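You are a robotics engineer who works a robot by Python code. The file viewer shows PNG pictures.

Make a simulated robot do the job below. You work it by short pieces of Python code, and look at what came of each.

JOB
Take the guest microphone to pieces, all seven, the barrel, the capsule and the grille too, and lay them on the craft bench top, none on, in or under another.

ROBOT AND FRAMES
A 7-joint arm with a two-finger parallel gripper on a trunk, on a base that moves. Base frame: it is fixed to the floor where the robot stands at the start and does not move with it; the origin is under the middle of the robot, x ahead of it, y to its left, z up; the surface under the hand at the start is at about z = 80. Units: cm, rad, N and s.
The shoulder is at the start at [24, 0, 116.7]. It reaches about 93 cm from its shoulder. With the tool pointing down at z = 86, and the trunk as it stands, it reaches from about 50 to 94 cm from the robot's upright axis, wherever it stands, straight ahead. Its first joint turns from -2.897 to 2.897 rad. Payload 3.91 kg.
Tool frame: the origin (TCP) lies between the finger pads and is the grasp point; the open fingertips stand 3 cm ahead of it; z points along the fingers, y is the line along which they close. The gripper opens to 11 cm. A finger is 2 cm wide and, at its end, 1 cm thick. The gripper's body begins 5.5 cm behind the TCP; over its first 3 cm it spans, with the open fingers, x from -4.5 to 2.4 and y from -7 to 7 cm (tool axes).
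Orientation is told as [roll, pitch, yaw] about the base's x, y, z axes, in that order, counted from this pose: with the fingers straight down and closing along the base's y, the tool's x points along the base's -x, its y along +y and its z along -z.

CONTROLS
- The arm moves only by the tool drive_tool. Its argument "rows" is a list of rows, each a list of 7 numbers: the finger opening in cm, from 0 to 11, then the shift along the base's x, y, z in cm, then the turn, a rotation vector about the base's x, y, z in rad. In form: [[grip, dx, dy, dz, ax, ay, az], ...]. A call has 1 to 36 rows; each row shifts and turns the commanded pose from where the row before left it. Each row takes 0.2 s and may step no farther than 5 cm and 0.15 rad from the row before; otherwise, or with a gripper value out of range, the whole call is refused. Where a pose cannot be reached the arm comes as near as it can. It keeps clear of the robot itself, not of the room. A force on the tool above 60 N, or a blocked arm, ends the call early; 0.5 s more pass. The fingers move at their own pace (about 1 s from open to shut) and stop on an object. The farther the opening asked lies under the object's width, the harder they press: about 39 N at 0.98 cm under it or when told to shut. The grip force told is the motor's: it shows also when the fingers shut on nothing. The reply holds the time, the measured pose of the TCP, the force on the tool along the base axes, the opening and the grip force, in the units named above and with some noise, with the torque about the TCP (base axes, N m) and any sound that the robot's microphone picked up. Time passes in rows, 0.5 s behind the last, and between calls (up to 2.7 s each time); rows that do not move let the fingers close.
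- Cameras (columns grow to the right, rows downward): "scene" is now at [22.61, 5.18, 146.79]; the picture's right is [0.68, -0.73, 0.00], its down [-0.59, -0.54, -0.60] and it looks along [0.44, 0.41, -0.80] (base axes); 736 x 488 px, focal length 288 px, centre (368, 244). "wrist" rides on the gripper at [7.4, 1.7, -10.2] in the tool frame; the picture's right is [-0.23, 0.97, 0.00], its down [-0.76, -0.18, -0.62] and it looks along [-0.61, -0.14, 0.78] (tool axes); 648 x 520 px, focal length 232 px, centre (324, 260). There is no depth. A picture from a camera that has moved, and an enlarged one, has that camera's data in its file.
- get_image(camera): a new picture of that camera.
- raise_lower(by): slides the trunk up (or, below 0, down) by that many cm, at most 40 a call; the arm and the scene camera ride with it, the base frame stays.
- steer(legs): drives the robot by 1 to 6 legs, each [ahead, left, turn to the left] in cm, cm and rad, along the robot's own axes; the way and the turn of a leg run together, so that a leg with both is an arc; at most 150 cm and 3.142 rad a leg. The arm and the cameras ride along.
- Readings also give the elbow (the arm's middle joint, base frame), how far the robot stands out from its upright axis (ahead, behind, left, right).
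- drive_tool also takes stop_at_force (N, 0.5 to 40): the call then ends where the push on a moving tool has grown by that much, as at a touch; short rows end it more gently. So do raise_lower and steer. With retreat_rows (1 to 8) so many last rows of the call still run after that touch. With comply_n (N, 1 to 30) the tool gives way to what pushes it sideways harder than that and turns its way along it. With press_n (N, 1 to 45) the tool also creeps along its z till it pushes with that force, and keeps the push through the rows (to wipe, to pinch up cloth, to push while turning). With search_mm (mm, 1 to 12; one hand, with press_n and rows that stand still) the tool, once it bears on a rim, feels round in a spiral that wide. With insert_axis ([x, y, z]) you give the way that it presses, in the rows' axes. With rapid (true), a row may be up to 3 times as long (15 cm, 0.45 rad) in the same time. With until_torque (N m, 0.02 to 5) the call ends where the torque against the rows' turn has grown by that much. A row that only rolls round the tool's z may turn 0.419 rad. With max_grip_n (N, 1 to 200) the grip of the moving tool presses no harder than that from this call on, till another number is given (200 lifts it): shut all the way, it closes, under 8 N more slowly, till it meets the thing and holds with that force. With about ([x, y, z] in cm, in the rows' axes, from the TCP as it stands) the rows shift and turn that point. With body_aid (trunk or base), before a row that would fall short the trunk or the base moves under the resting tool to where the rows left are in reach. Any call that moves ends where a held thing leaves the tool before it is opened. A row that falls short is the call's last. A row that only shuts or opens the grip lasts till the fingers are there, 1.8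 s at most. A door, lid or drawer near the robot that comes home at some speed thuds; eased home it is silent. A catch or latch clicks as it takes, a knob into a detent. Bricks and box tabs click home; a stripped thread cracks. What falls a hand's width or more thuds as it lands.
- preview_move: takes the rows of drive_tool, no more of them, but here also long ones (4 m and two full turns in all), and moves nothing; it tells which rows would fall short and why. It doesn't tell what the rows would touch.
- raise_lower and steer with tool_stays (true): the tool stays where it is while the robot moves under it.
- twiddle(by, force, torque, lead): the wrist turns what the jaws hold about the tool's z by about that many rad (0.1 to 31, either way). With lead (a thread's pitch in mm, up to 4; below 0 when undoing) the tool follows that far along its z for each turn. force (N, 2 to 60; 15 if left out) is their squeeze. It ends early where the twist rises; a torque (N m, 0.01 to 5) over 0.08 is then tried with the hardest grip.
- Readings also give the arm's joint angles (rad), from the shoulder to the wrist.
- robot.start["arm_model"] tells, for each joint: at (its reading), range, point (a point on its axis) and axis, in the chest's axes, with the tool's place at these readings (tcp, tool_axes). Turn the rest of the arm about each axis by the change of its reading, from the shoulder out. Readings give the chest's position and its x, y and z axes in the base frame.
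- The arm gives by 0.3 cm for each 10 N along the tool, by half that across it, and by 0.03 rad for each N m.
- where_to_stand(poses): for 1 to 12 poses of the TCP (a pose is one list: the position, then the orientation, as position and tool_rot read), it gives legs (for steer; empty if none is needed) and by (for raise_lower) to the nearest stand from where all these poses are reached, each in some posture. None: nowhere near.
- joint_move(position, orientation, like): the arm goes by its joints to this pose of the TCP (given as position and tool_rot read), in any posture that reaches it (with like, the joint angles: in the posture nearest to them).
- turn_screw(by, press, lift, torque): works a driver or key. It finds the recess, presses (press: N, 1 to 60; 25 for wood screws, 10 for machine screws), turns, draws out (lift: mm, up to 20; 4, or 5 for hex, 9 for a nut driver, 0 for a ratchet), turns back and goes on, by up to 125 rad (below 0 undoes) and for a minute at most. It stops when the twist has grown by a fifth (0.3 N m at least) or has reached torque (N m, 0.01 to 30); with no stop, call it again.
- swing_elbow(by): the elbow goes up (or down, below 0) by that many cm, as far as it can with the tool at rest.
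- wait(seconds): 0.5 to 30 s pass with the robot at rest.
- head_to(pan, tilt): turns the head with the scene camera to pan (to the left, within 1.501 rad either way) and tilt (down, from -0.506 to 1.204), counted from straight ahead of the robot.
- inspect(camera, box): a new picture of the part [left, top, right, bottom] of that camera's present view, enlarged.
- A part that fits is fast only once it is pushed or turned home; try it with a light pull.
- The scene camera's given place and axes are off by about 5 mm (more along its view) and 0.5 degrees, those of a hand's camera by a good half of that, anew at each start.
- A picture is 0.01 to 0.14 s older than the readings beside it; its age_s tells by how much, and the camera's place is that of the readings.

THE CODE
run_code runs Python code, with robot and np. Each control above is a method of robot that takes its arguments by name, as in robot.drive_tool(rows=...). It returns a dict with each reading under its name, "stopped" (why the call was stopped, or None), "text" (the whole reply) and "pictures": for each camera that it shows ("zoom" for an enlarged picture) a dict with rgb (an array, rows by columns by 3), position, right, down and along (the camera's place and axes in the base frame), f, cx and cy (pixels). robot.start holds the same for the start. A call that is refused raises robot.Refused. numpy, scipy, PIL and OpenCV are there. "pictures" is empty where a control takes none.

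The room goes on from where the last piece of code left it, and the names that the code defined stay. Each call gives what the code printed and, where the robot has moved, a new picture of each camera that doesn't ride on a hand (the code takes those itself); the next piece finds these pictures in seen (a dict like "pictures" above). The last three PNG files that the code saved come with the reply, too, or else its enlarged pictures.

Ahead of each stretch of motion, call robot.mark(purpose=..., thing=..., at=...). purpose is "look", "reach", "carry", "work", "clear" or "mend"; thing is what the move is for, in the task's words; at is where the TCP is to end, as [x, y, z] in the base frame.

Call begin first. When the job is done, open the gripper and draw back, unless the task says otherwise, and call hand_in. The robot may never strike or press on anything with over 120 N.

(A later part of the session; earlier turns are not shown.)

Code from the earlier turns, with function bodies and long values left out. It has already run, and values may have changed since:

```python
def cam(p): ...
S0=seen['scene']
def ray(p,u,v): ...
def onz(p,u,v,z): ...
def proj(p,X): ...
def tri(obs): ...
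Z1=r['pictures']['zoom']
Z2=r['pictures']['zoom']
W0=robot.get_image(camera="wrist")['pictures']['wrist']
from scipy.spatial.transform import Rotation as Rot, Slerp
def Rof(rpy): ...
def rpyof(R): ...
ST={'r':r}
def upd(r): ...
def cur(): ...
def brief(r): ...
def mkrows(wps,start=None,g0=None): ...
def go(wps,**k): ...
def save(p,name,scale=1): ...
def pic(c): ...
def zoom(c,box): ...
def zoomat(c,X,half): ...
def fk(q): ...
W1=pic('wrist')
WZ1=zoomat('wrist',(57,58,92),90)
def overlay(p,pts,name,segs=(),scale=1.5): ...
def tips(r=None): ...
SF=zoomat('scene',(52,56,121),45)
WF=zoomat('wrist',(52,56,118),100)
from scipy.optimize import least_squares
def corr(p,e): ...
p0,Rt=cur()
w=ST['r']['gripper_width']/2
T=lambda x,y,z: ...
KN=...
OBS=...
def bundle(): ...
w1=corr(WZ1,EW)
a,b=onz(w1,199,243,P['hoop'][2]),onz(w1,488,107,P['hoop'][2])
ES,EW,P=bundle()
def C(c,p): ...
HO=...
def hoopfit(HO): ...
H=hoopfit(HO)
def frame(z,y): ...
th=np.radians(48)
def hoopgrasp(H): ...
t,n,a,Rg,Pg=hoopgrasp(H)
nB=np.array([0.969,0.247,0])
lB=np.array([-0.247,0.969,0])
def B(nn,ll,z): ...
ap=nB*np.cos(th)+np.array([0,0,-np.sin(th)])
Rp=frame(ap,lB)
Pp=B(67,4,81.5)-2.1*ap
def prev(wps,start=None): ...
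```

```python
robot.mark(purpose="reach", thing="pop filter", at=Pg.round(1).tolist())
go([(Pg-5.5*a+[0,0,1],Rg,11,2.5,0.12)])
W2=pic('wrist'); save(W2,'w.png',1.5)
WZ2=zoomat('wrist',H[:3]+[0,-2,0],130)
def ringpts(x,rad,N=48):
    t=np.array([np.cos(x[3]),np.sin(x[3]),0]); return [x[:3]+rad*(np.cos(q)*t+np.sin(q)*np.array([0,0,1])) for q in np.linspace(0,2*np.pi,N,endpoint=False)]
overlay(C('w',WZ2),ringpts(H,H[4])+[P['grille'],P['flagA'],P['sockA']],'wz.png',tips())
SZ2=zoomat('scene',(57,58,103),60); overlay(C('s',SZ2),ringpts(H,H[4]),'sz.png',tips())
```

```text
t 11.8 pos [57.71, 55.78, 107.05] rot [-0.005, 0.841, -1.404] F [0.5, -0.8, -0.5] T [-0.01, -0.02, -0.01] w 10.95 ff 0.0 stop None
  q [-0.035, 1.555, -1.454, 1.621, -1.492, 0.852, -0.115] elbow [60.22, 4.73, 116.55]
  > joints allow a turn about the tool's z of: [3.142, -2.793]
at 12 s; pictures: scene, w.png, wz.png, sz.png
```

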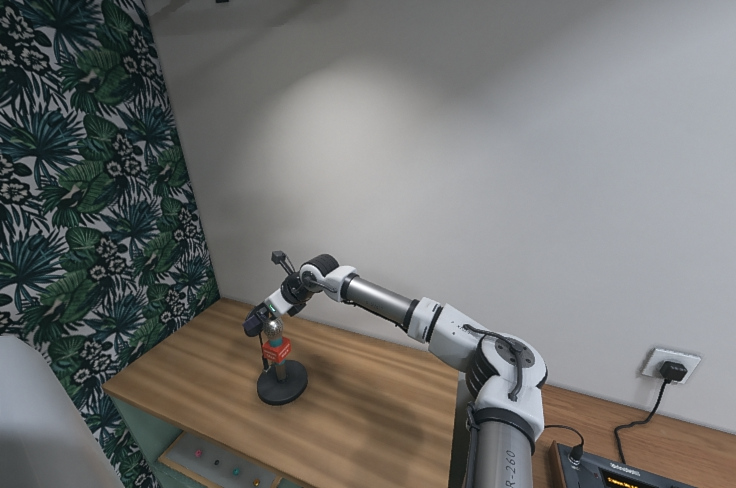

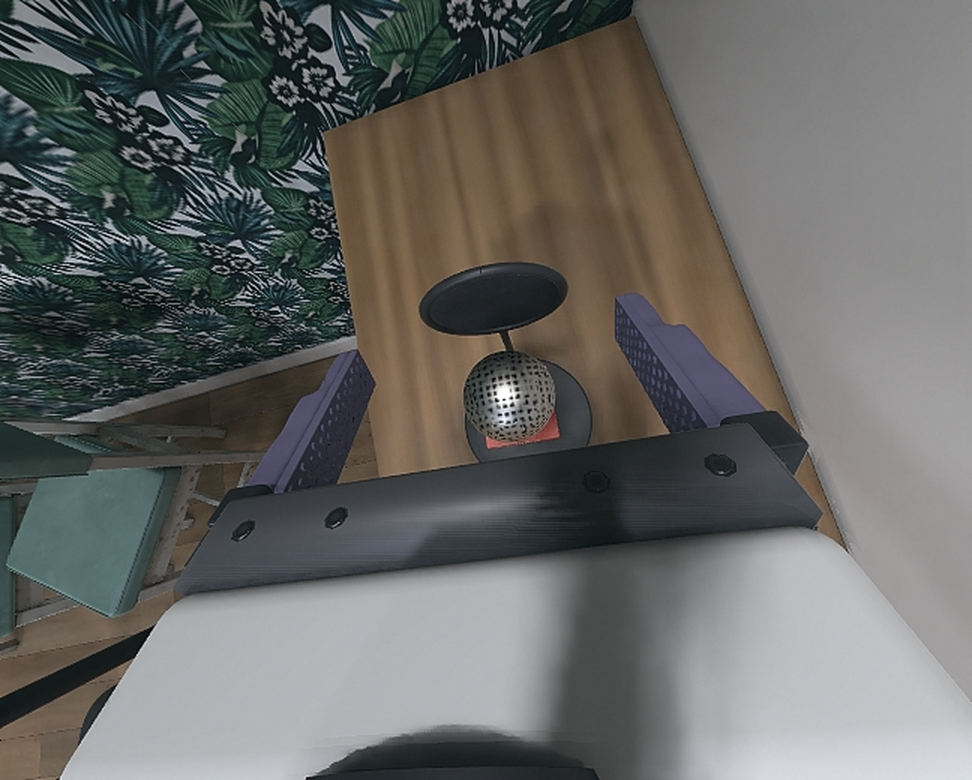

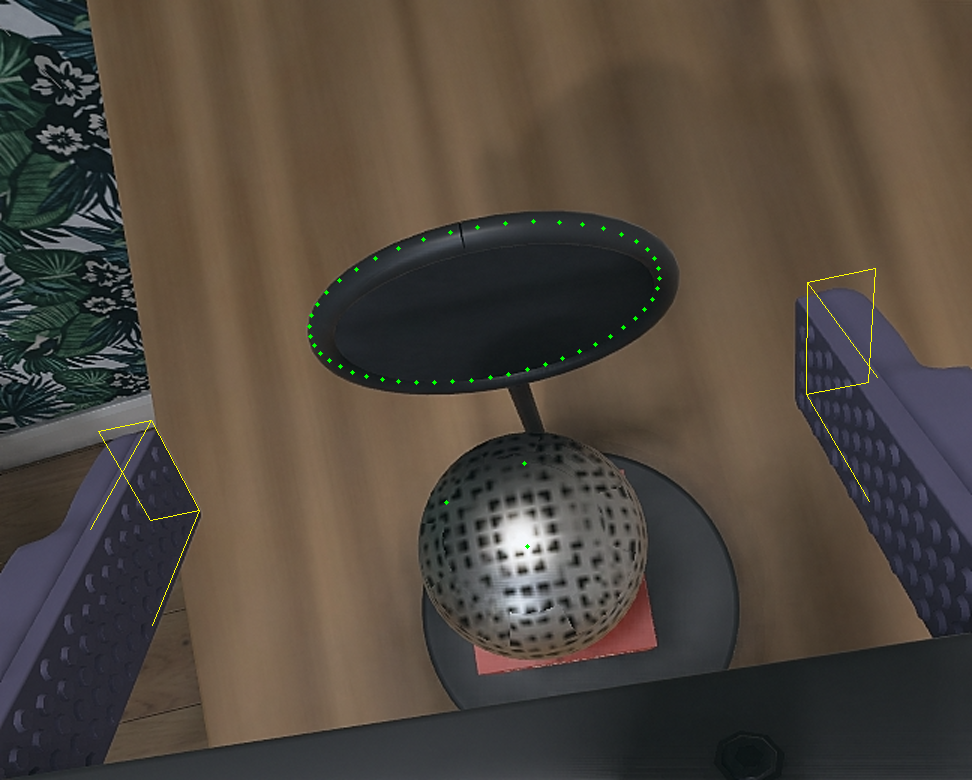

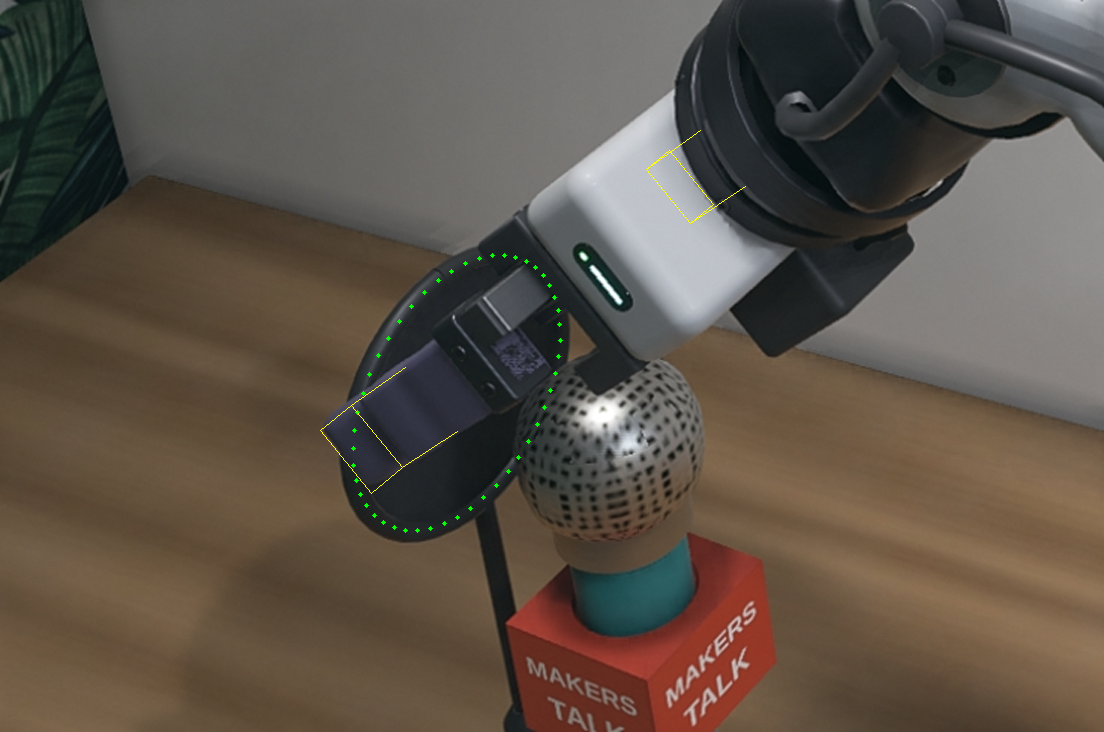

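```python
p0,Rt=cur(); w=ST['r']['gripper_width']/2
KN+=[('w',WZ2,797/1.5,298/1.5,(p0,Rt,1,w)),('w',WZ2,154/1.5,429/1.5,(p0,Rt,1,-w)),('w',WZ2,199/1.5,512/1.5,(p0,Rt,-1,-w)),('w',WZ2,796/1.5,401/1.5,(p0,Rt,-1,w)),
     ('s',SZ2,323/1.5,431/1.5,(p0,Rt,1,-w-0.8))]
OBS['grille'].append(('w',WZ2,533/1.5,546/1.5))
OBS['grille'].append(('s',SZ2,611/1.5,449/1.5))
OBS['flagC']=[('s',Z1,384,444),('w',WZ2,478/1.5,672/1.5)]
OBS['flagD']=[('s',Z1,485,337),('w',WZ2,657/1.5,646/1.5)]
OBS.pop('hoop')
ES,EW,P=bundle()
HO.append(('w',WZ2,[(u/1.5,v/1.5) for u,v in [(307,333),(679,272),(540,211),(440,394),(400,238),(620,219),(600,358),(345,381)]]))
H=hoopfit(HO)
t,n,a,Rg,Pg=hoopgrasp(H); print(Pg,rpyof(Rg))
```

```text
scene [-0.01  0.06  0.51] [ 3.53  3.2  -4.69] wrist [ 0.05 -0.42  0.11] [ 0.66  2.85 -0.27] hw 0.957687338017631 cost 10.653038212764143
[-0.5  0.7 -1.   0.2  0.2  0.  -1.6  1.6  0.5  1.5  0.2 -1.4 -0.2 -0.3
  0.1  0.3  0.5 -1.1  0.8 -1.3  0.9  0.1 -0.7 -0.1 -0.4 -0.5  0.3 -0.4
 -0.8  0.2  1.   0.2 -0.2  0.1  0.2  0.  -0.2  0.   0.1  0.1  0.4 -0.1
 -0.4 -0.2]
grille [ 57.91  56.28 100.75]
flagA [55.02 58.25 95.58]
sockA [55.85 62.07 83.94]
flagC [55.92 53.46 95.57]
flagD [60.68 54.26 95.64]
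[ 56.95  61.44 100.85   0.17   3.87   0.3 ] [ 0.04  0.01 -0.    0.08 -0.01 -0.09 -0.05 -0.04  0.04  0.01 -0.01  0.06
  0.01  0.    0.04 -0.02  0.02 -0.07  0.06 -0.06  0.01 -0.04 -0.03  0.03
  0.03]
[ 57.22  59.9  102.26] [-0.    0.84 -1.4 ]
at 12 s; pictures: none, as the robot has not moved
```

```python
go([(Pg,Rg,11,1.3)])
p,R=cur()
r=upd(robot.drive_tool(rows=[[0,0,0,0,0,0,0]]*3,max_grip_n=25)); brief(r)
WZ=zoomat('wrist',H[:3],170); save(WZ,'wz.png',1.5)
SZ=zoomat('scene',(57,60,94),75); save(SZ,'sz.png',1.5)
```

```text
t 13.1 pos [57.15, 59.88, 102.32] rot [-0.003, 0.831, -1.4] F [0.5, 0.7, 0.0] T [0.02, 0.02, 0.02] w 10.95 ff 0.0 stop None
  q [-0.15, 1.503, -1.513, 1.501, -1.541, 0.798, -0.134] elbow [59.01, 8.66, 114.5]
  > joints allow a turn about the tool's z of: [3.142, -2.793]
t 15.1 pos [57.22, 59.77, 102.38] rot [-0.003, 0.831, -1.4] F [3.1, 0.2, -0.2] T [0.0, -0.01, -0.25] w 8.42 ff 23.3 stop None
  q [-0.15, 1.503, -1.513, 1.499, -1.541, 0.798, -0.136] elbow [58.89, 8.77, 114.64]
  > mean force: [1.13, 0.14, 0.12]
  > joints allow a turn about the tool's z of: [3.142, -2.793]
at 15 s; pictures: scene, wz.png, sz.png
```

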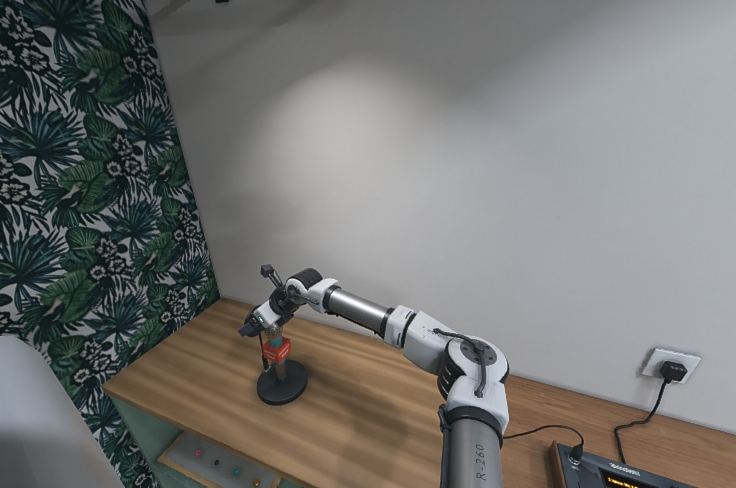

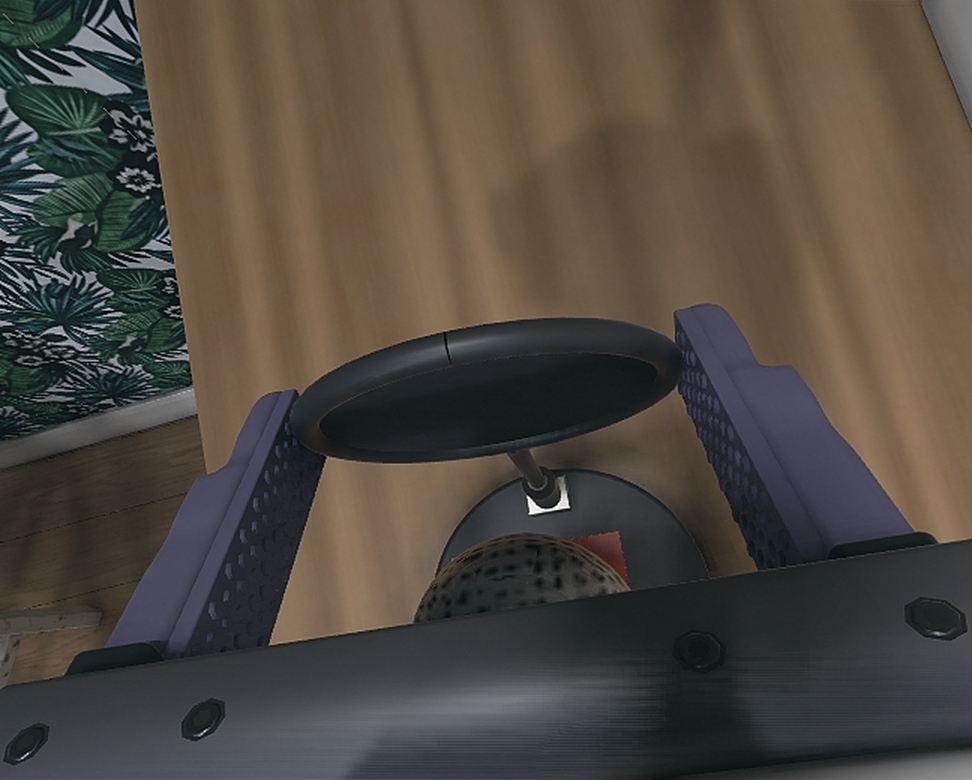

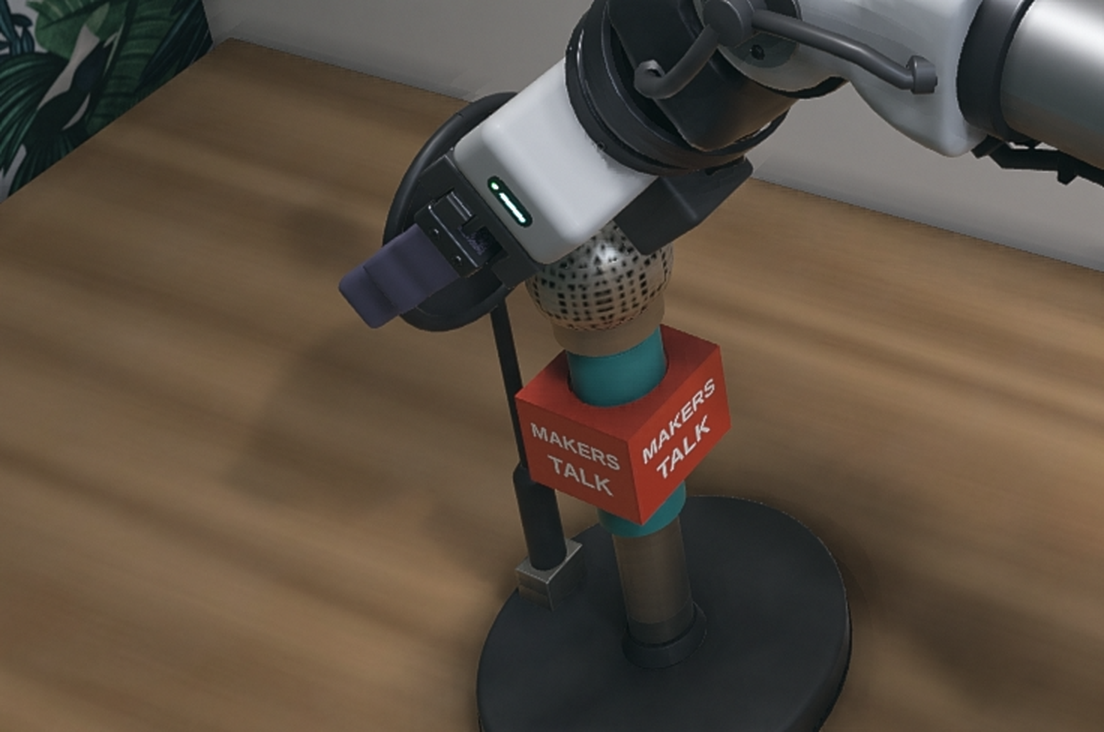

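```python
p,R=cur()
robot.mark(purpose="work", thing="pop filter", at=(p+[0,0,4]).round(1).tolist())
r=go([(p+[0,0,4],None,0,0.5)],stop_at_force=12)
WZ=zoomat('wrist',H[:3]+[0,0,4],170); save(WZ,'wz.png',1.5)
SZ=zoomat('scene',(57,60,94),75); save(SZ,'sz.png',1.5)
```

```text
t 17.1 pos [57.26, 59.89, 106.21] rot [-0.001, 0.83, -1.391] F [-0.7, 0.9, 0.0] T [0.03, -0.04, 0.0] w 8.42 ff 22.9 stop None
  q [-0.155, 1.553, -1.464, 1.489, -1.491, 0.85, -0.143] elbow [59.03, 9.04, 116.45]
  > joints allow a turn about the tool's z of: [3.142, -2.793]
  > heard: pop
at 17 s; pictures: scene, wz.png, sz.png
```

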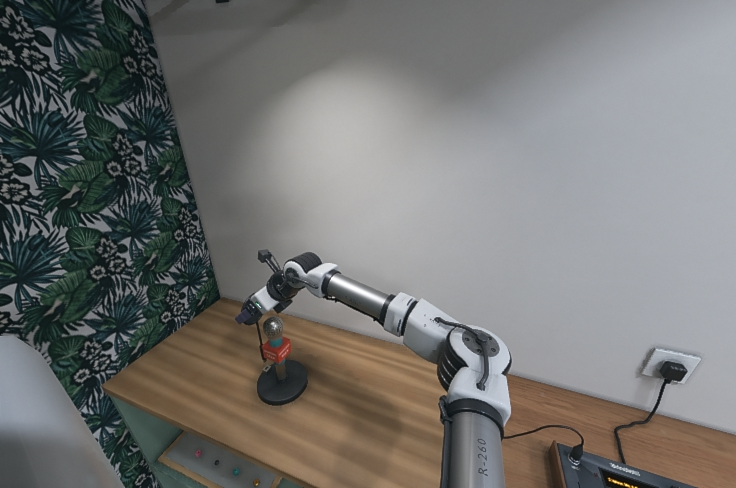

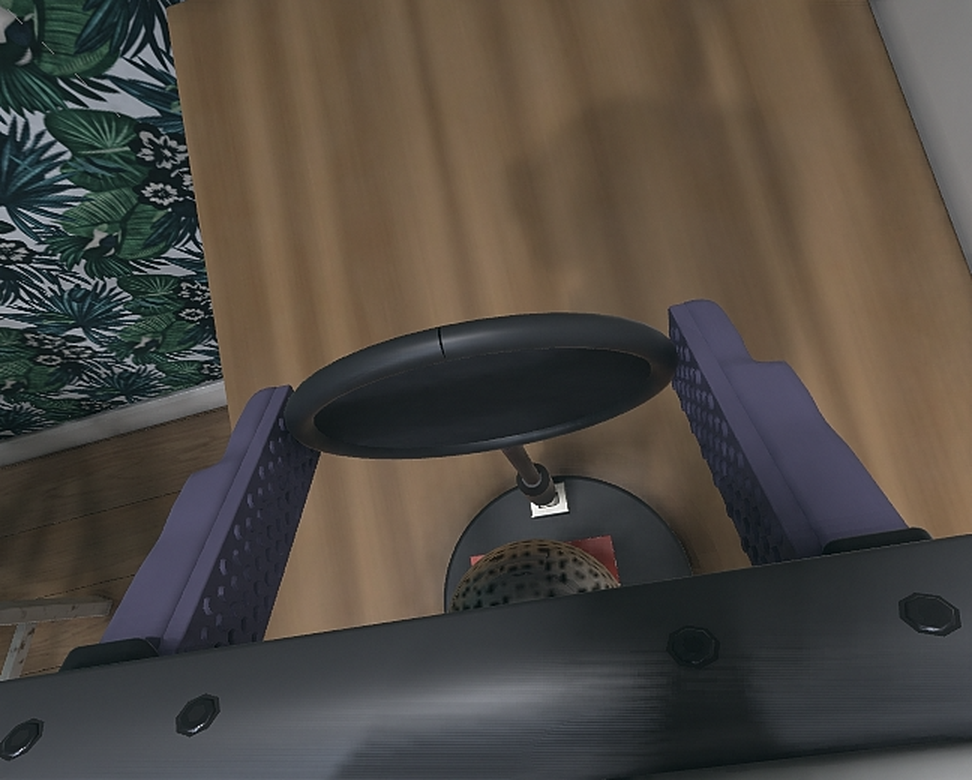

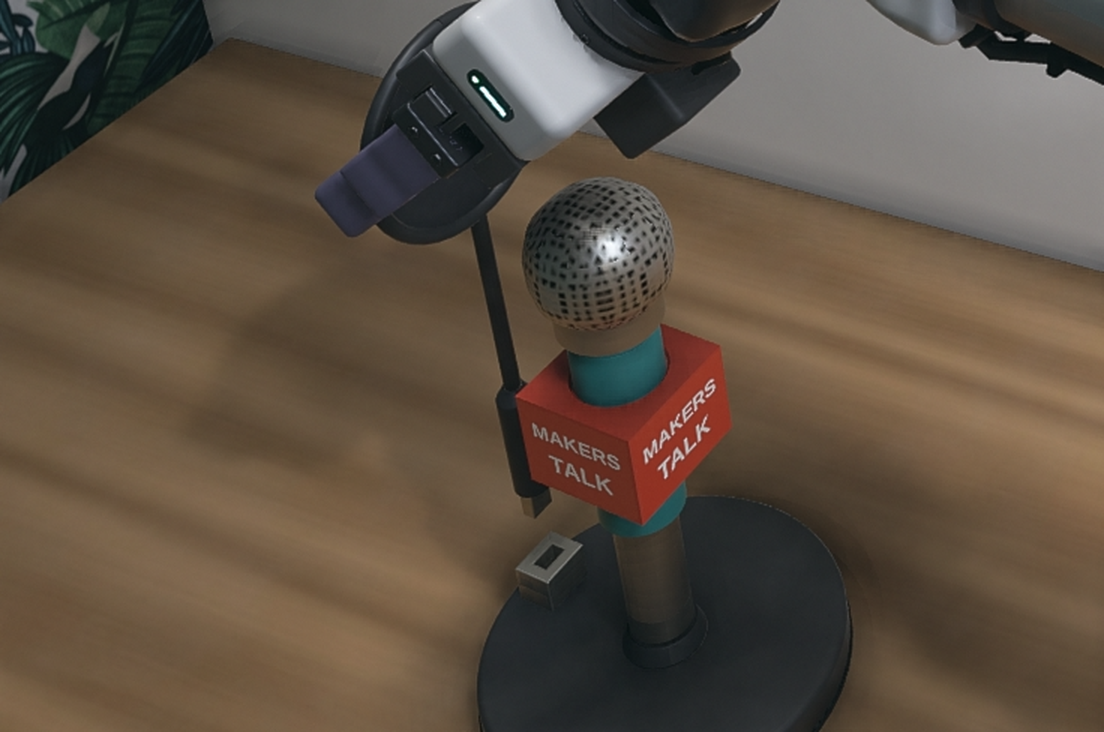

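```python
print(tri([(C('w',W2),324/1.5,133/1.5),(C('s',S0),102,386)]))
print(tri([(C('w',W2),635/1.5,17/1.5),(C('s',S0),221,297)]))
print(tri([(C('w',W1),762/1.5,372/1.5),(C('s',S0),459,360)]))
print(tri([(C('w',W1),530/1.5,447/1.5),(C('w',W0),347,12)]))
from scipy.interpolate import PchipInterpolator, CubicSpline
def spline(pts,Rs,grips,N,start=None,ease=True):
    """pts: waypoints after the start; Rs: list of (fraction,R); grips: list of (fraction,g)"""
    p,R=cur() if start is None else start
    Q=np.array([p]+[np.array(x,float) for x in pts]); s=np.r_[0,np.cumsum(np.linalg.norm(np.diff(Q,axis=0),axis=1))]; s/=s[-1]
    f=PchipInterpolator(s,Q); u=np.linspace(0,1,N+1)
    if ease: u=0.55*u+0.45*(0.5-0.5*np.cos(np.pi*u))
    kR=[(0,R)]+[(k,R if x is None else x) for k,x in Rs]
    if kR[-1][0]<1: kR.append((1,kR[-1][1]))
    sl=Slerp([k for k,_ in kR],Rot.from_matrix([x for _,x in kR]))
    u=np.clip(u,0,1); Ps=f(u); RR=sl(u).as_matrix(); g=np.interp(u,[k for k,_ in grips],[x for _,x in grips])
    rows=[[float(g[i+1]),*(Ps[i+1]-Ps[i]).tolist(),*Rot.from_matrix(RR[i+1]@RR[i].T).as_rotvec().tolist()] for i in range(N)]
    A=np.array(rows); print('max step',np.linalg.norm(A[:,1:4],axis=1).max().round(2),np.linalg.norm(A[:,4:],axis=1).max().round(3),'knots',s)
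    return rows,Ps,RR
p,R=cur()
hoop_t=R.T@(H[:3]+[0,0,3.9]-p); tip_t=R.T@(np.array([H[0],H[1],86.7])-p); print(hoop_t,tip_t)
thp=0.83+0.045
ap=nB*np.cos(thp)+np.array([0,0,-np.sin(thp)]); Rp=frame(ap,lB)
Pp=B(66,4,81.4)-Rp@hoop_t
rows,Ps,RR=spline([p+[-9,-1,5],p+[-11,-14,5],Pp+[-4,6,14],Pp+[0,0,2.5]],[(0.3,None),(0.92,Rp)],[(0,0),(1,0)],32)
for X,Rr in zip(Ps[::2],RR[::2]): print(X,X+Rr@tip_t,np.linalg.norm((X+Rr@tip_t)[:2]-[57.9,56.3]).round(1),X+Rr@[7.4,1.7,-10.2])
print(robot.preview_move(rows=rows)['text'])
```

```text
(array([29.05, 96.96, 80.36]), [array([0.2, 0.3]), array([-0.1, -0.2])])
(array([ 71.92, 110.43,  78.55]), [array([-0. , -3.2]), array([0.7, 0.8])])
(array([93.11, 18.31, 80.98]), [array([1.5, 0.5]), array([-0.5,  1. ])])
(array([50.93,  6.1 , 78.46]), [array([ 1.2, -0.4]), array([-0.6, -3.8])])
[-0.01 -0.02  2.15] [-13.33  -0.01  14.33]
max step 2.93 0.134 knots [0.   0.16 0.37 0.79 1.  ]
[ 57.26  59.89 106.21] [56.95 61.44 86.7 ] 5.2 [ 59.4   57.71 118.55]
[ 54.38  59.82 107.93] [54.07 61.37 88.42] 6.4 [ 56.51  57.64 120.28]
[ 51.26  59.58 109.79] [50.96 61.12 90.28] 8.5 [ 53.4   57.39 122.13]
[ 48.75  59.1  111.09] [48.44 60.65 91.58] 10.4 [ 50.88  56.92 123.44]
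[ 47.59  57.56 111.21] [47.28 59.11 91.7 ] 11.0 [ 49.72  55.38 123.55]
[ 46.74  52.9  111.21] [46.44 54.44 91.7 ] 11.6 [ 48.88  50.71 123.55]
[ 46.29  47.21 111.21] [47.9  47.53 91.71] 13.3 [ 47.3   45.99 123.83]
[ 46.66  42.86 110.81] [51.71 41.56 91.95] 16.0 [ 45.53  43.06 123.48]
[ 48.32  38.69 109.08] [56.93 36.42 91.65] 19.9 [ 44.86  39.94 121.25]
[ 50.82  34.74 106.34] [62.75 32.26 91.02] 24.5 [ 45.01  36.57 117.5 ]
[ 53.57  31.16 103.06] [68.31 29.23 90.32] 29.0 [ 45.63  33.08 112.8 ]
[56.03 28.08 99.71] [72.87 27.33 89.76] 32.6 [ 46.33  29.61 107.79]
[57.8  25.57 96.68] [75.98 26.45 89.47] 34.9 [ 46.81  26.35 103.03]
[59.09 23.56 93.68] [77.88 26.29 88.94] 36.1 [47.27 23.37 98.37]
[60.14 21.97 90.66] [78.98 26.55 87.99] 36.5 [47.91 20.72 93.9 ]
[60.98 20.75 87.89] [79.8  25.54 85.44] 37.8 [48.72 19.38 90.98]
[61.62 19.86 85.54] [80.44 24.64 83.09] 38.9 [49.36 18.49 88.63]
every row is in reach
at 17 s; pictures: scene
```

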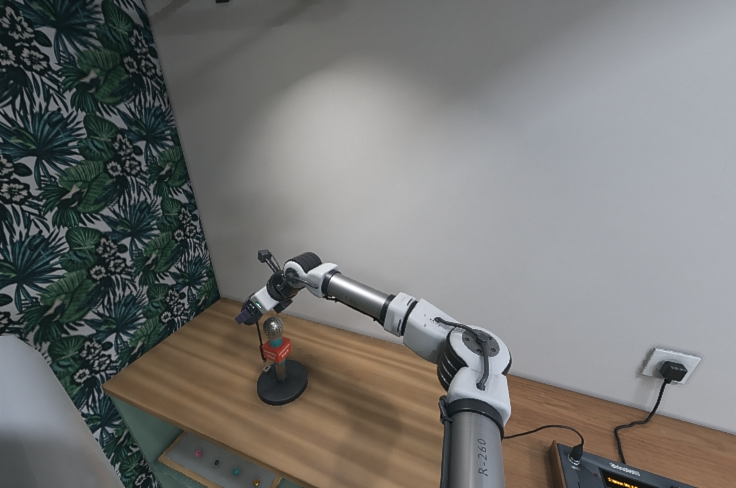

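```python
robot.mark(purpose="carry", thing="pop filter", at=Pp.round(1).tolist())
r=upd(robot.drive_tool(rows=rows)); brief(r)
p,R=cur()
W3=pic('wrist'); overlay(C('w',W3),[p+R@tip_t,p+R@hoop_t],'w.png')
SZ=zoomat('scene',(66,21,83),90); overlay(C('s',SZ),[p+R@tip_t,p+R@hoop_t],'sz.png')
```

```text
t 24.0 pos [61.46, 19.86, 85.69] rot [0.002, -0.688, 0.249] F [0.8, 0.7, -0.7] T [0.02, 0.03, 0.02] w 8.42 ff 23.2 stop None
  q [0.393, 1.796, -2.218, 2.368, -2.627, 1.215, -1.037] elbow [58.16, -10.96, 122.98]
  > joints allow a turn about the tool's z of: [4.887, -2.443]
at 24 s; pictures: scene, w.png, sz.png
```

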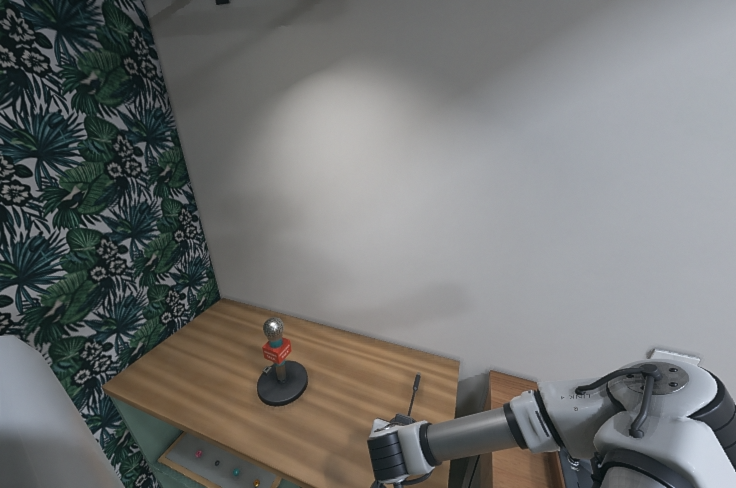

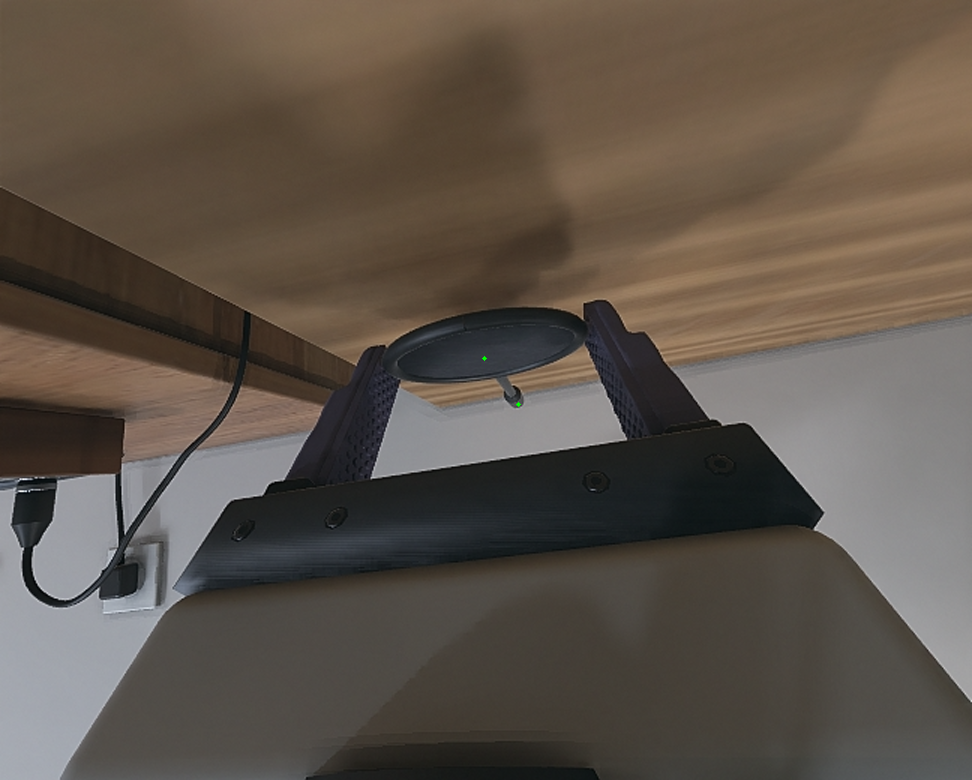

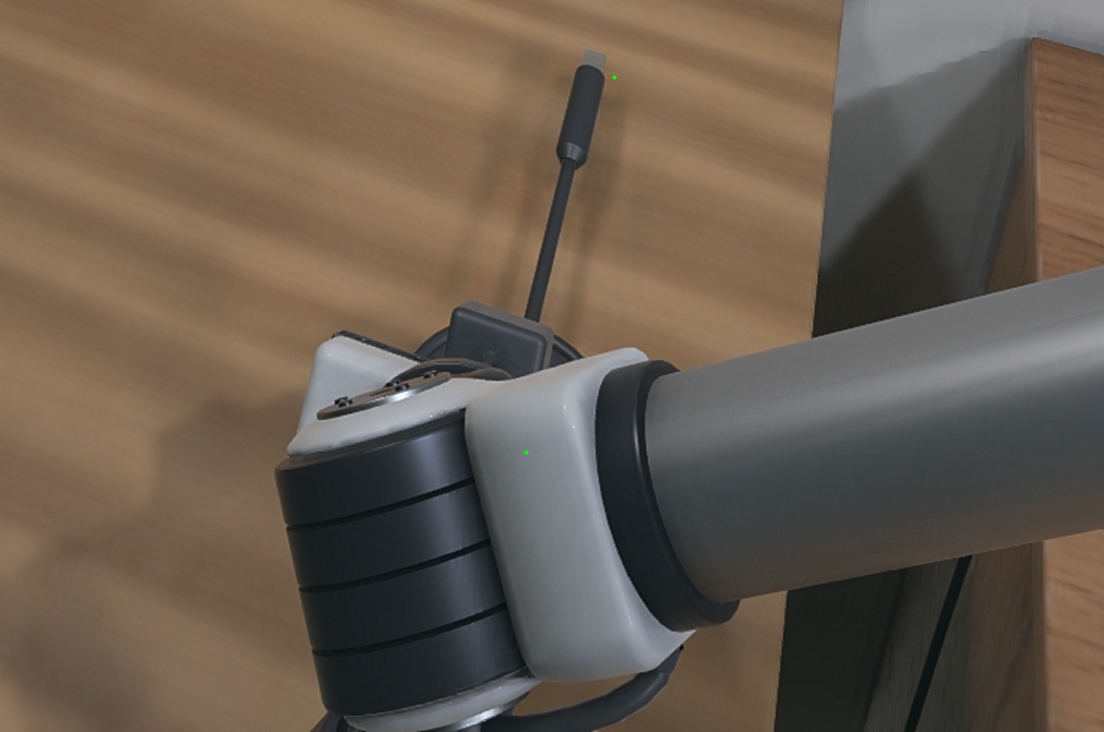

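```python
p,R=cur()
r=go([(p+[0,0,-1.8],None,0,0.6),(p+[0,0,-3.6],None,0,0.2)],stop_at_force=3)
p,R=cur()
print('lowest finger corner',min((p+R@[x,0,3])[2] for x in(-1,1)),'hoop',p+R@hoop_t,'tip',p+R@tip_t)
WZ=zoomat('wrist',p+R@hoop_t,130); save(WZ,'wz.png',1.5)
SZ=zoomat('scene',(72,21,81),60); save(SZ,'sz.png',1.5)
```

```text
t 26.6 pos [61.53, 19.86, 83.02] rot [0.004, -0.696, 0.248] F [-0.2, -0.3, 0.3] T [0.0, 0.02, -0.01] w 8.42 ff 22.9 stop stopped in row 10: the force on the tool changed by as much as was asked; the commanded pose now lies on the row's line, as far along as the tool got
  q [0.377, 1.735, -2.272, 2.328, -2.704, 1.222, -1.018] elbow [58.37, -10.54, 120.7]
  > joints allow a turn about the tool's z of: [4.712, -2.269]
  > stopped in row 10: the force on the tool changed by as much as was asked; the commanded pose now lies on the row's line, as far along as the tool got
lowest finger corner 80.07662644767623 hoop [62.87 20.19 81.38] tip [80.34 24.67 80.57]
at 27 s; pictures: scene, wz.png, sz.png
```

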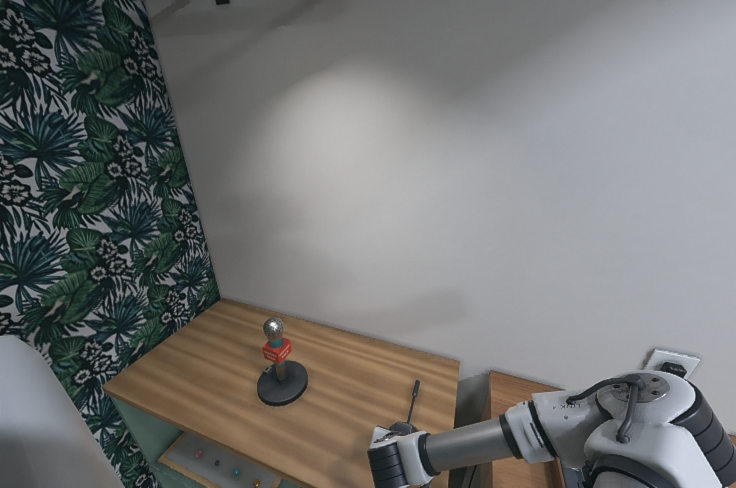

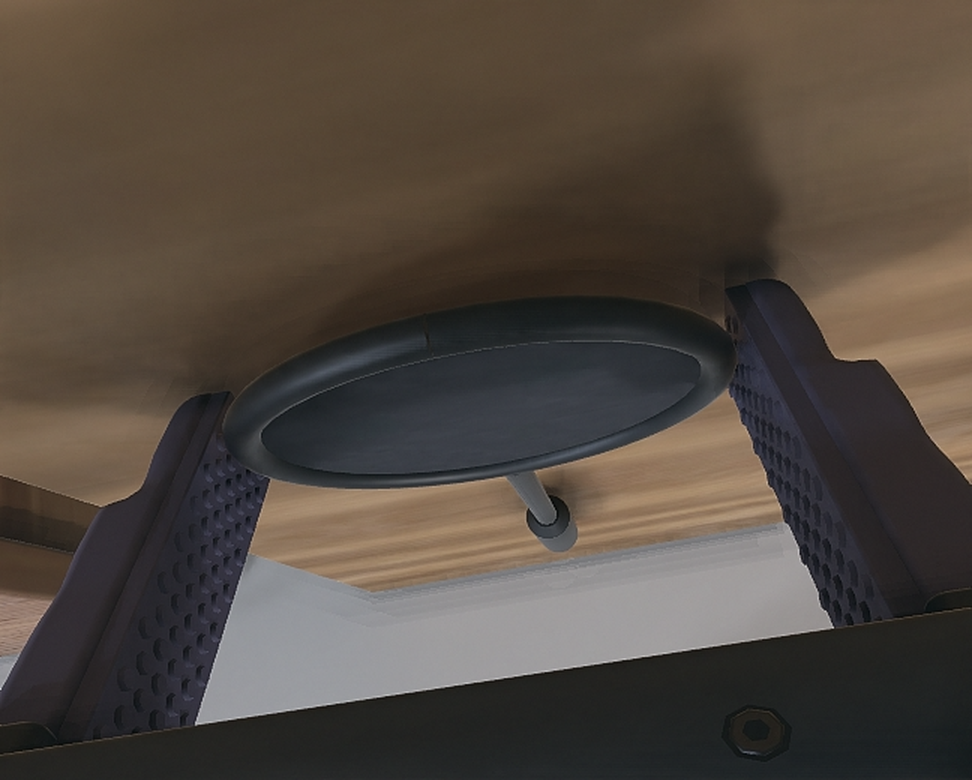

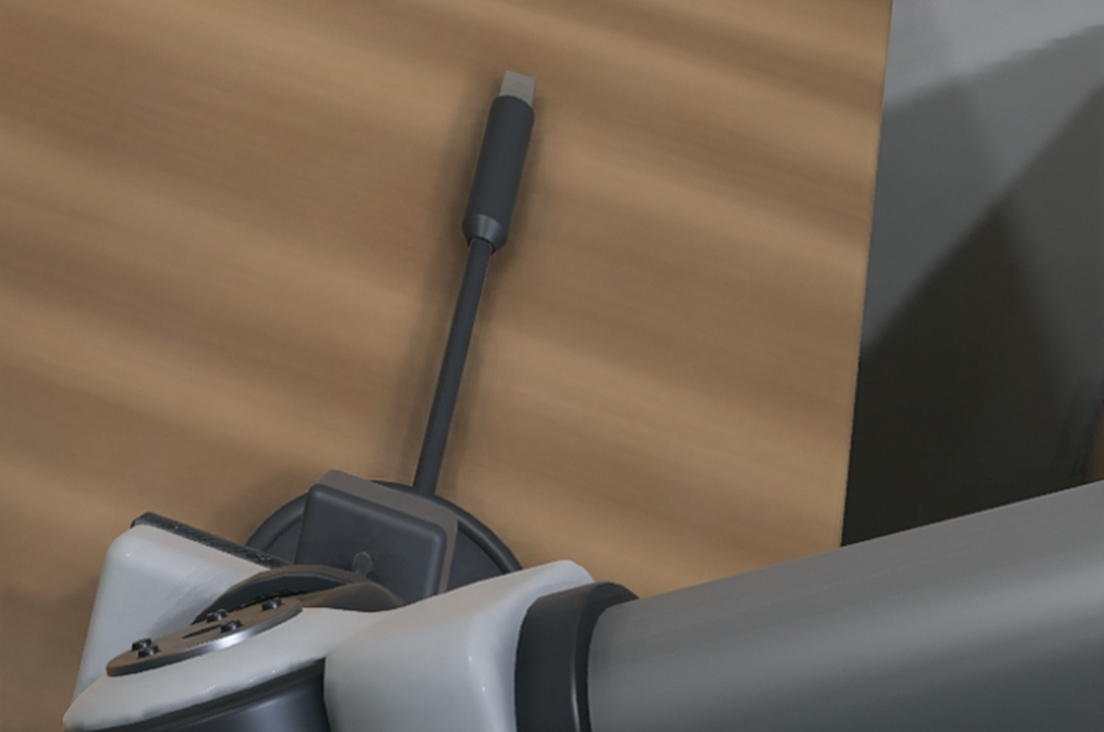

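```python
p,R=cur()
robot.mark(purpose="clear", thing="pop filter", at=(p+[-1,0,5]).round(1).tolist())
r=upd(robot.drive_tool(rows=[[10,0,0,0.05,0,0,0],[10,0,0,0,0,0,0],[10,0,0,0,0,0,0],[10,-0.3,0,1.5,0,0,0],[10,-0.7,0,3,0,0,0]],max_grip_n=200)); brief(r)
AX=np.array([57.87,56.27,0])
def at(z): return AX+[0,0,z]
robot.mark(purpose="reach", thing="grille", at=at(101).round(1).tolist())
p,R=cur()
Rv=Rof([0,0,-2.3])
rows,Ps,RR=spline([p+[0,5,13],at(110)+[0.5,-12,0],at(108)],[(0.25,Rof([0,-0.35,-0.3])),(1.0,Rv)],[(0,10),(1,7.5)],26)
print(robot.preview_move(rows=rows)['text'])
r=upd(robot.drive_tool(rows=rows)); brief(r)
W4=pic('wrist')
WZ4=zoomat('wrist',at(98),90); overlay(C('w',WZ4),[P[k] for k in P],'wz.png',tips())
SZ4=zoomat('scene',at(100),60); overlay(C('s',SZ4),[P[k] for k in P],'sz.png',tips())
```

```text
t 29.4 pos [60.46, 19.77, 87.76] rot [0.004, -0.696, 0.248] F [-0.7, -0.1, -0.7] T [0.02, 0.0, 0.04] w 10.03 ff 0.0 stop None
  q [0.408, 1.833, -2.178, 2.423, -2.595, 1.239, -1.03] elbow [57.46, -11.2, 124.39]
  > joints allow a turn about the tool's z of: [4.887, -2.269]
max step 2.56 0.13 knots [0.   0.29 0.75 1.  ]
every row is in reach
t 35.1 pos [58.02, 56.25, 107.74] rot [0.0, 0.001, -2.296] F [-0.1, -0.4, 0.1] T [0.01, 0.03, 0.02] w 7.56 ff 0.0 stop None
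  q [-0.529, 1.836, -1.707, 0.995, -1.276, 1.602, 0.665] elbow [52.05, 20.76, 125.62]
  > joints allow a turn about the tool's z of: [2.443, -3.665]
at 35 s; pictures: scene, wz.png, sz.png
```

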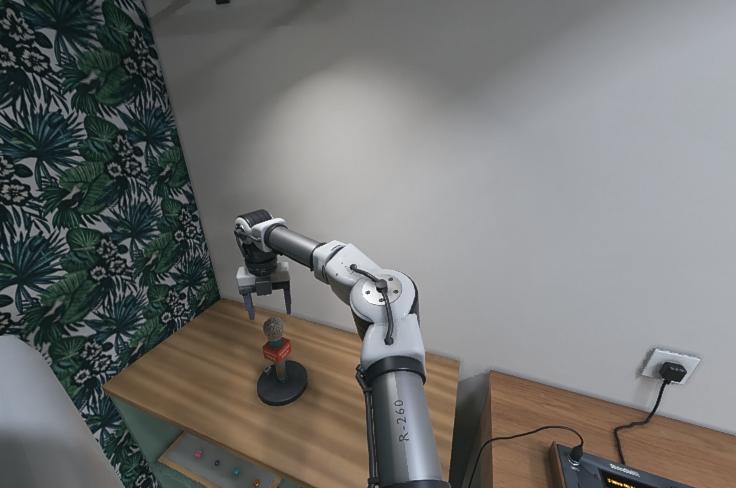

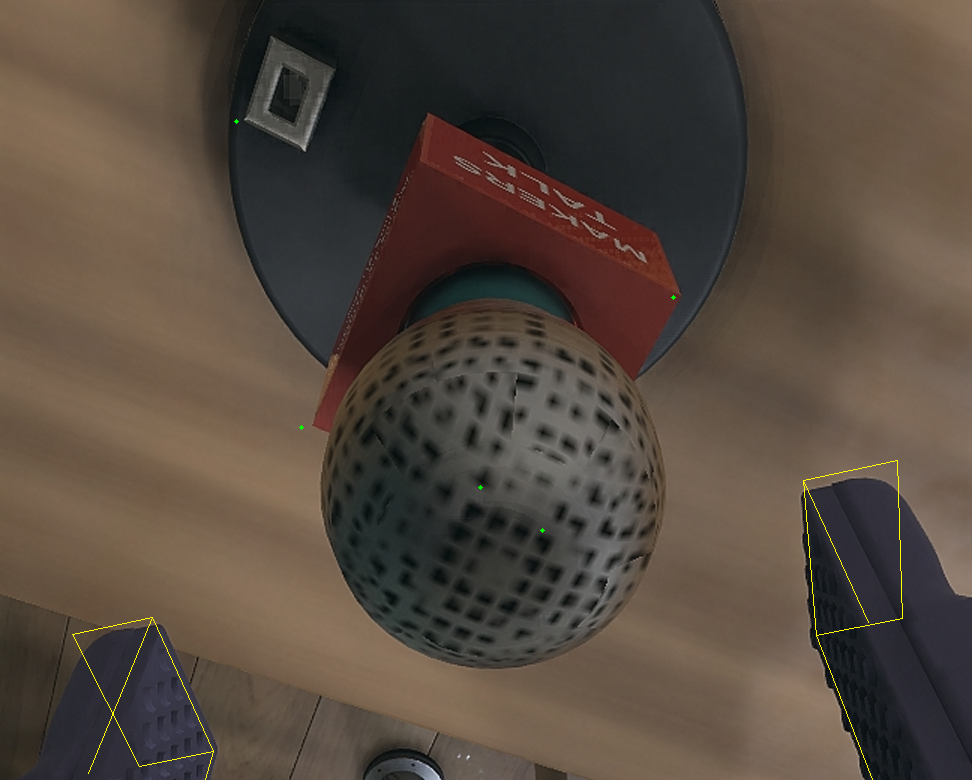

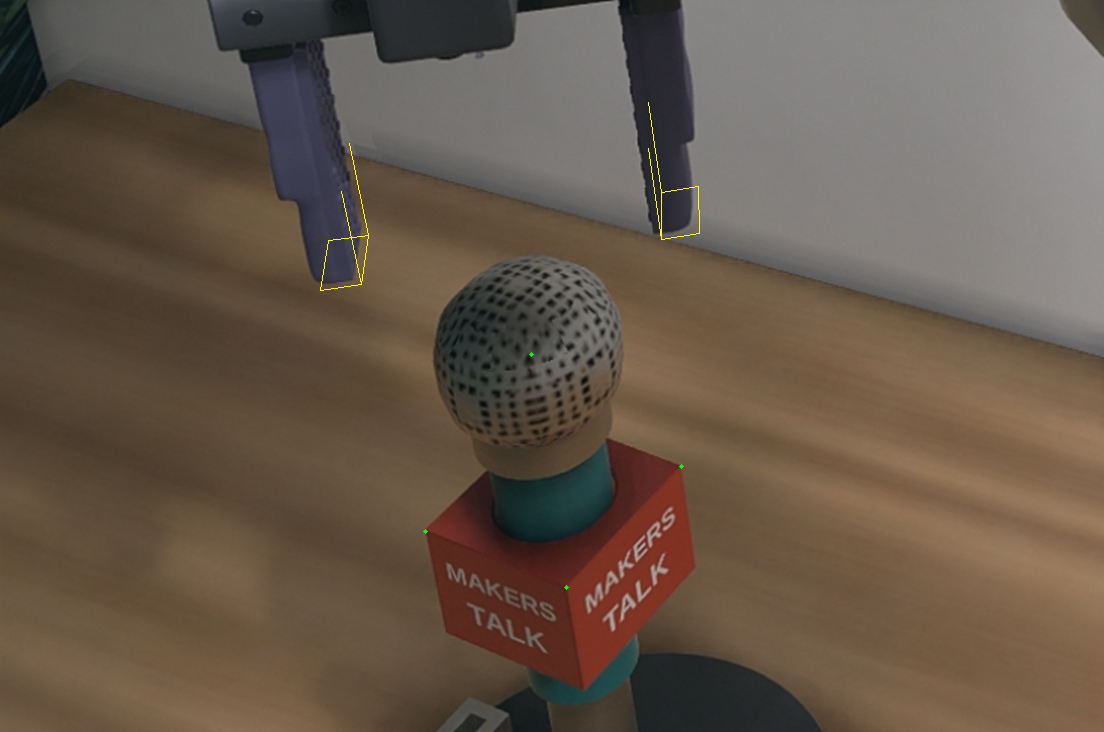

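```python
rr=robot.get_image(camera='wrist'); print(rr.keys())
A=np.array([pic('wrist')['position'] for i in range(8)]); print(A, cam(WZ4)['position'])
p,R=cur(); print(p+R@[7.4,1.7,-10.2])
OBS['grille'].append(('w',WZ4,493/1.5,484/1.5))
OBS['flagA'].append(('w',WZ4,313/1.5,424/1.5))
OBS['flagD'].append(('w',WZ4,680/1.5,293/1.5))
OBS['sockA'].append(('w',WZ4,246/1.5,119/1.5))
OBS['flagB']=[('w',WZ4,420/1.5,160/1.5),('s',Z1,421,313)]
OBS.pop('flagB')
ES,EW,P=bundle()
def zon(p,u,v,r,AXX=None):
    "height at which the ray meets the near side of a cylinder of radius r about the axis"
    c=(AX if AXX is None else AXX)[:2]
    o,d=ray(p,u,v); q=o[:2]-c; A_=d[:2]@d[:2];B_=2*q@d[:2];C_=q@q-r*r; D=B_*B_-4*A_*C_
    t=(-B_-np.sqrt(max(D,0)))/(2*A_); return o+t*d
def rad(p,u,v,AXX=None):
    c=(AX if AXX is None else AXX)[:2]
    o,d=ray(p,u,v); t=((c-o[:2])@d[:2])/(d[:2]@d[:2]); X=o+t*d; return round(float(np.linalg.norm(X[:2]-c)),2),round(float(X[2]),2)
s=C('s',SZ4)
for nme,(u,v) in dict(ballL=(434,358),ballR=(623,340),colL=(474,452),colR=(611,422),barL=(493,497),barR=(611,470)).items(): print(nme,rad(s,u/1.5,v/1.5))
print('collar bottom',zon(s,535/1.5,480/1.5,1.92))
```

```text
dict_keys(['stopped', 'text', 'taken', 'pictures'])
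[[ 64.02  60.52 117.91]
 [ 64.02  60.52 117.91]
 [ 64.02  60.52 117.91]
 [ 64.02  60.52 117.91]
 [ 64.02  60.52 117.91]
 [ 64.02  60.52 117.91]
 [ 64.02  60.52 117.91]
 [ 64.02  60.52 117.91]] [ 64.02  60.52 117.91]
[ 64.19  60.65 117.95]
scene [-0.04 -0.07  0.19] [ 3.01  5.2  -7.29] wrist [ 0.03 -0.46  0.08] [-4.09  3.35  0.18] hw 0.952544473423375 cost 14.653326581294008
[-0.7  0.7 -1.   0.3  0.4 -0.2 -1.5  1.2  0.7  1.1  0.2 -1.8  0.1 -0.8
  0.3 -0.4  0.5 -1.7  0.2 -2.2  1.   0.1 -0.3 -0.2 -0.1  0.1  0.4 -0.4
 -1.2  0.2 -0.2  0.4  1.8  0.2 -1.   0.2  0.   0.2  0.7  0.3 -1.   0.1
 -0.4  0.   0.4  0.3  0.3 -0.   0.1  0.  -0.4  0.1]
grille [ 57.93  56.18 100.73]
flagA [55.06 58.1  95.52]
sockA [55.86 61.88 83.88]
flagC [55.92 53.36 95.53]
flagD [60.72 54.16 95.58]
ballL (2.32, 101.45)
ballR (2.53, 100.47)
colL (1.77, 97.89)
colR (1.89, 97.68)
barL (1.5, 96.12)
barR (1.69, 95.96)
collar bottom [56.56 54.86 98.  ]
at 35 s; pictures: none, as the robot has not moved
```

```python
def camA(p): return np.array([p['right'],p['down'],p['along']],float).T
MA=np.mean([Rof([-0.001,0,0]).T@camA(W0),Rof([0.001,0.001,-1.569]).T@camA(W1),Rof([0,0.001,-2.296]).T@camA(W4)],axis=0)
U_,_,V_=np.linalg.svd(MA); MA=U_@V_; MP=np.array([7.4,1.7,-10.24])
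def tcpof(p):
    R=camA(p)@MA.T; U_,_,V_=np.linalg.svd(R); R=U_@V_
    return np.array(p['position'])-R@MP,R
def cur(): return tcpof(pic('wrist'))
p,R=cur(); print(p,rpyof(R))
AX=np.array([57.92,56.15,0])
r=go([(at(103),Rv,7,1.6),(at(101.6),Rv,7,0.7)])
r=upd(robot.drive_tool(rows=[[0,0,0,0,0,0,0]]*3,max_grip_n=20)); brief(r)
p,R=cur(); print(p,rpyof(R))
SZ=zoomat('scene',at(95),75); save(SZ,'sz.png',1.5)
WZ=zoomat('wrist',at(98),130); save(WZ,'wz.png',1.5)
```

```text
[ 57.86  56.12 107.66] [ 0.   0.  -2.3]
t 36.6 pos [57.93, 56.48, 101.7] rot [0.001, 0.003, -2.306] F [0.5, 0.4, 0.7] T [0.02, 0.01, -0.01] w 7.03 ff 0.1 stop None
  q [-0.52, 1.763, -1.747, 1.035, -1.319, 1.518, 0.695] elbow [53.21, 20.27, 123.42]
  > joints allow a turn about the tool's z of: [2.269, -3.665]
t 38.3 pos [58.14, 56.36, 101.67] rot [0.001, 0.003, -2.307] F [2.3, -2.6, 0.6] T [0.02, 0.05, 0.0] w 4.89 ff 19.0 stop None
  q [-0.518, 1.763, -1.749, 1.033, -1.319, 1.52, 0.693] elbow [53.21, 20.27, 123.42]
  > mean force: [0.57, -1.03, 0.01]
  > joints allow a turn about the tool's z of: [2.269, -3.665]
[ 58.02  56.28 101.74] [ 0.   0.  -2.3]
at 38 s; pictures: scene, sz.png, wz.png
```

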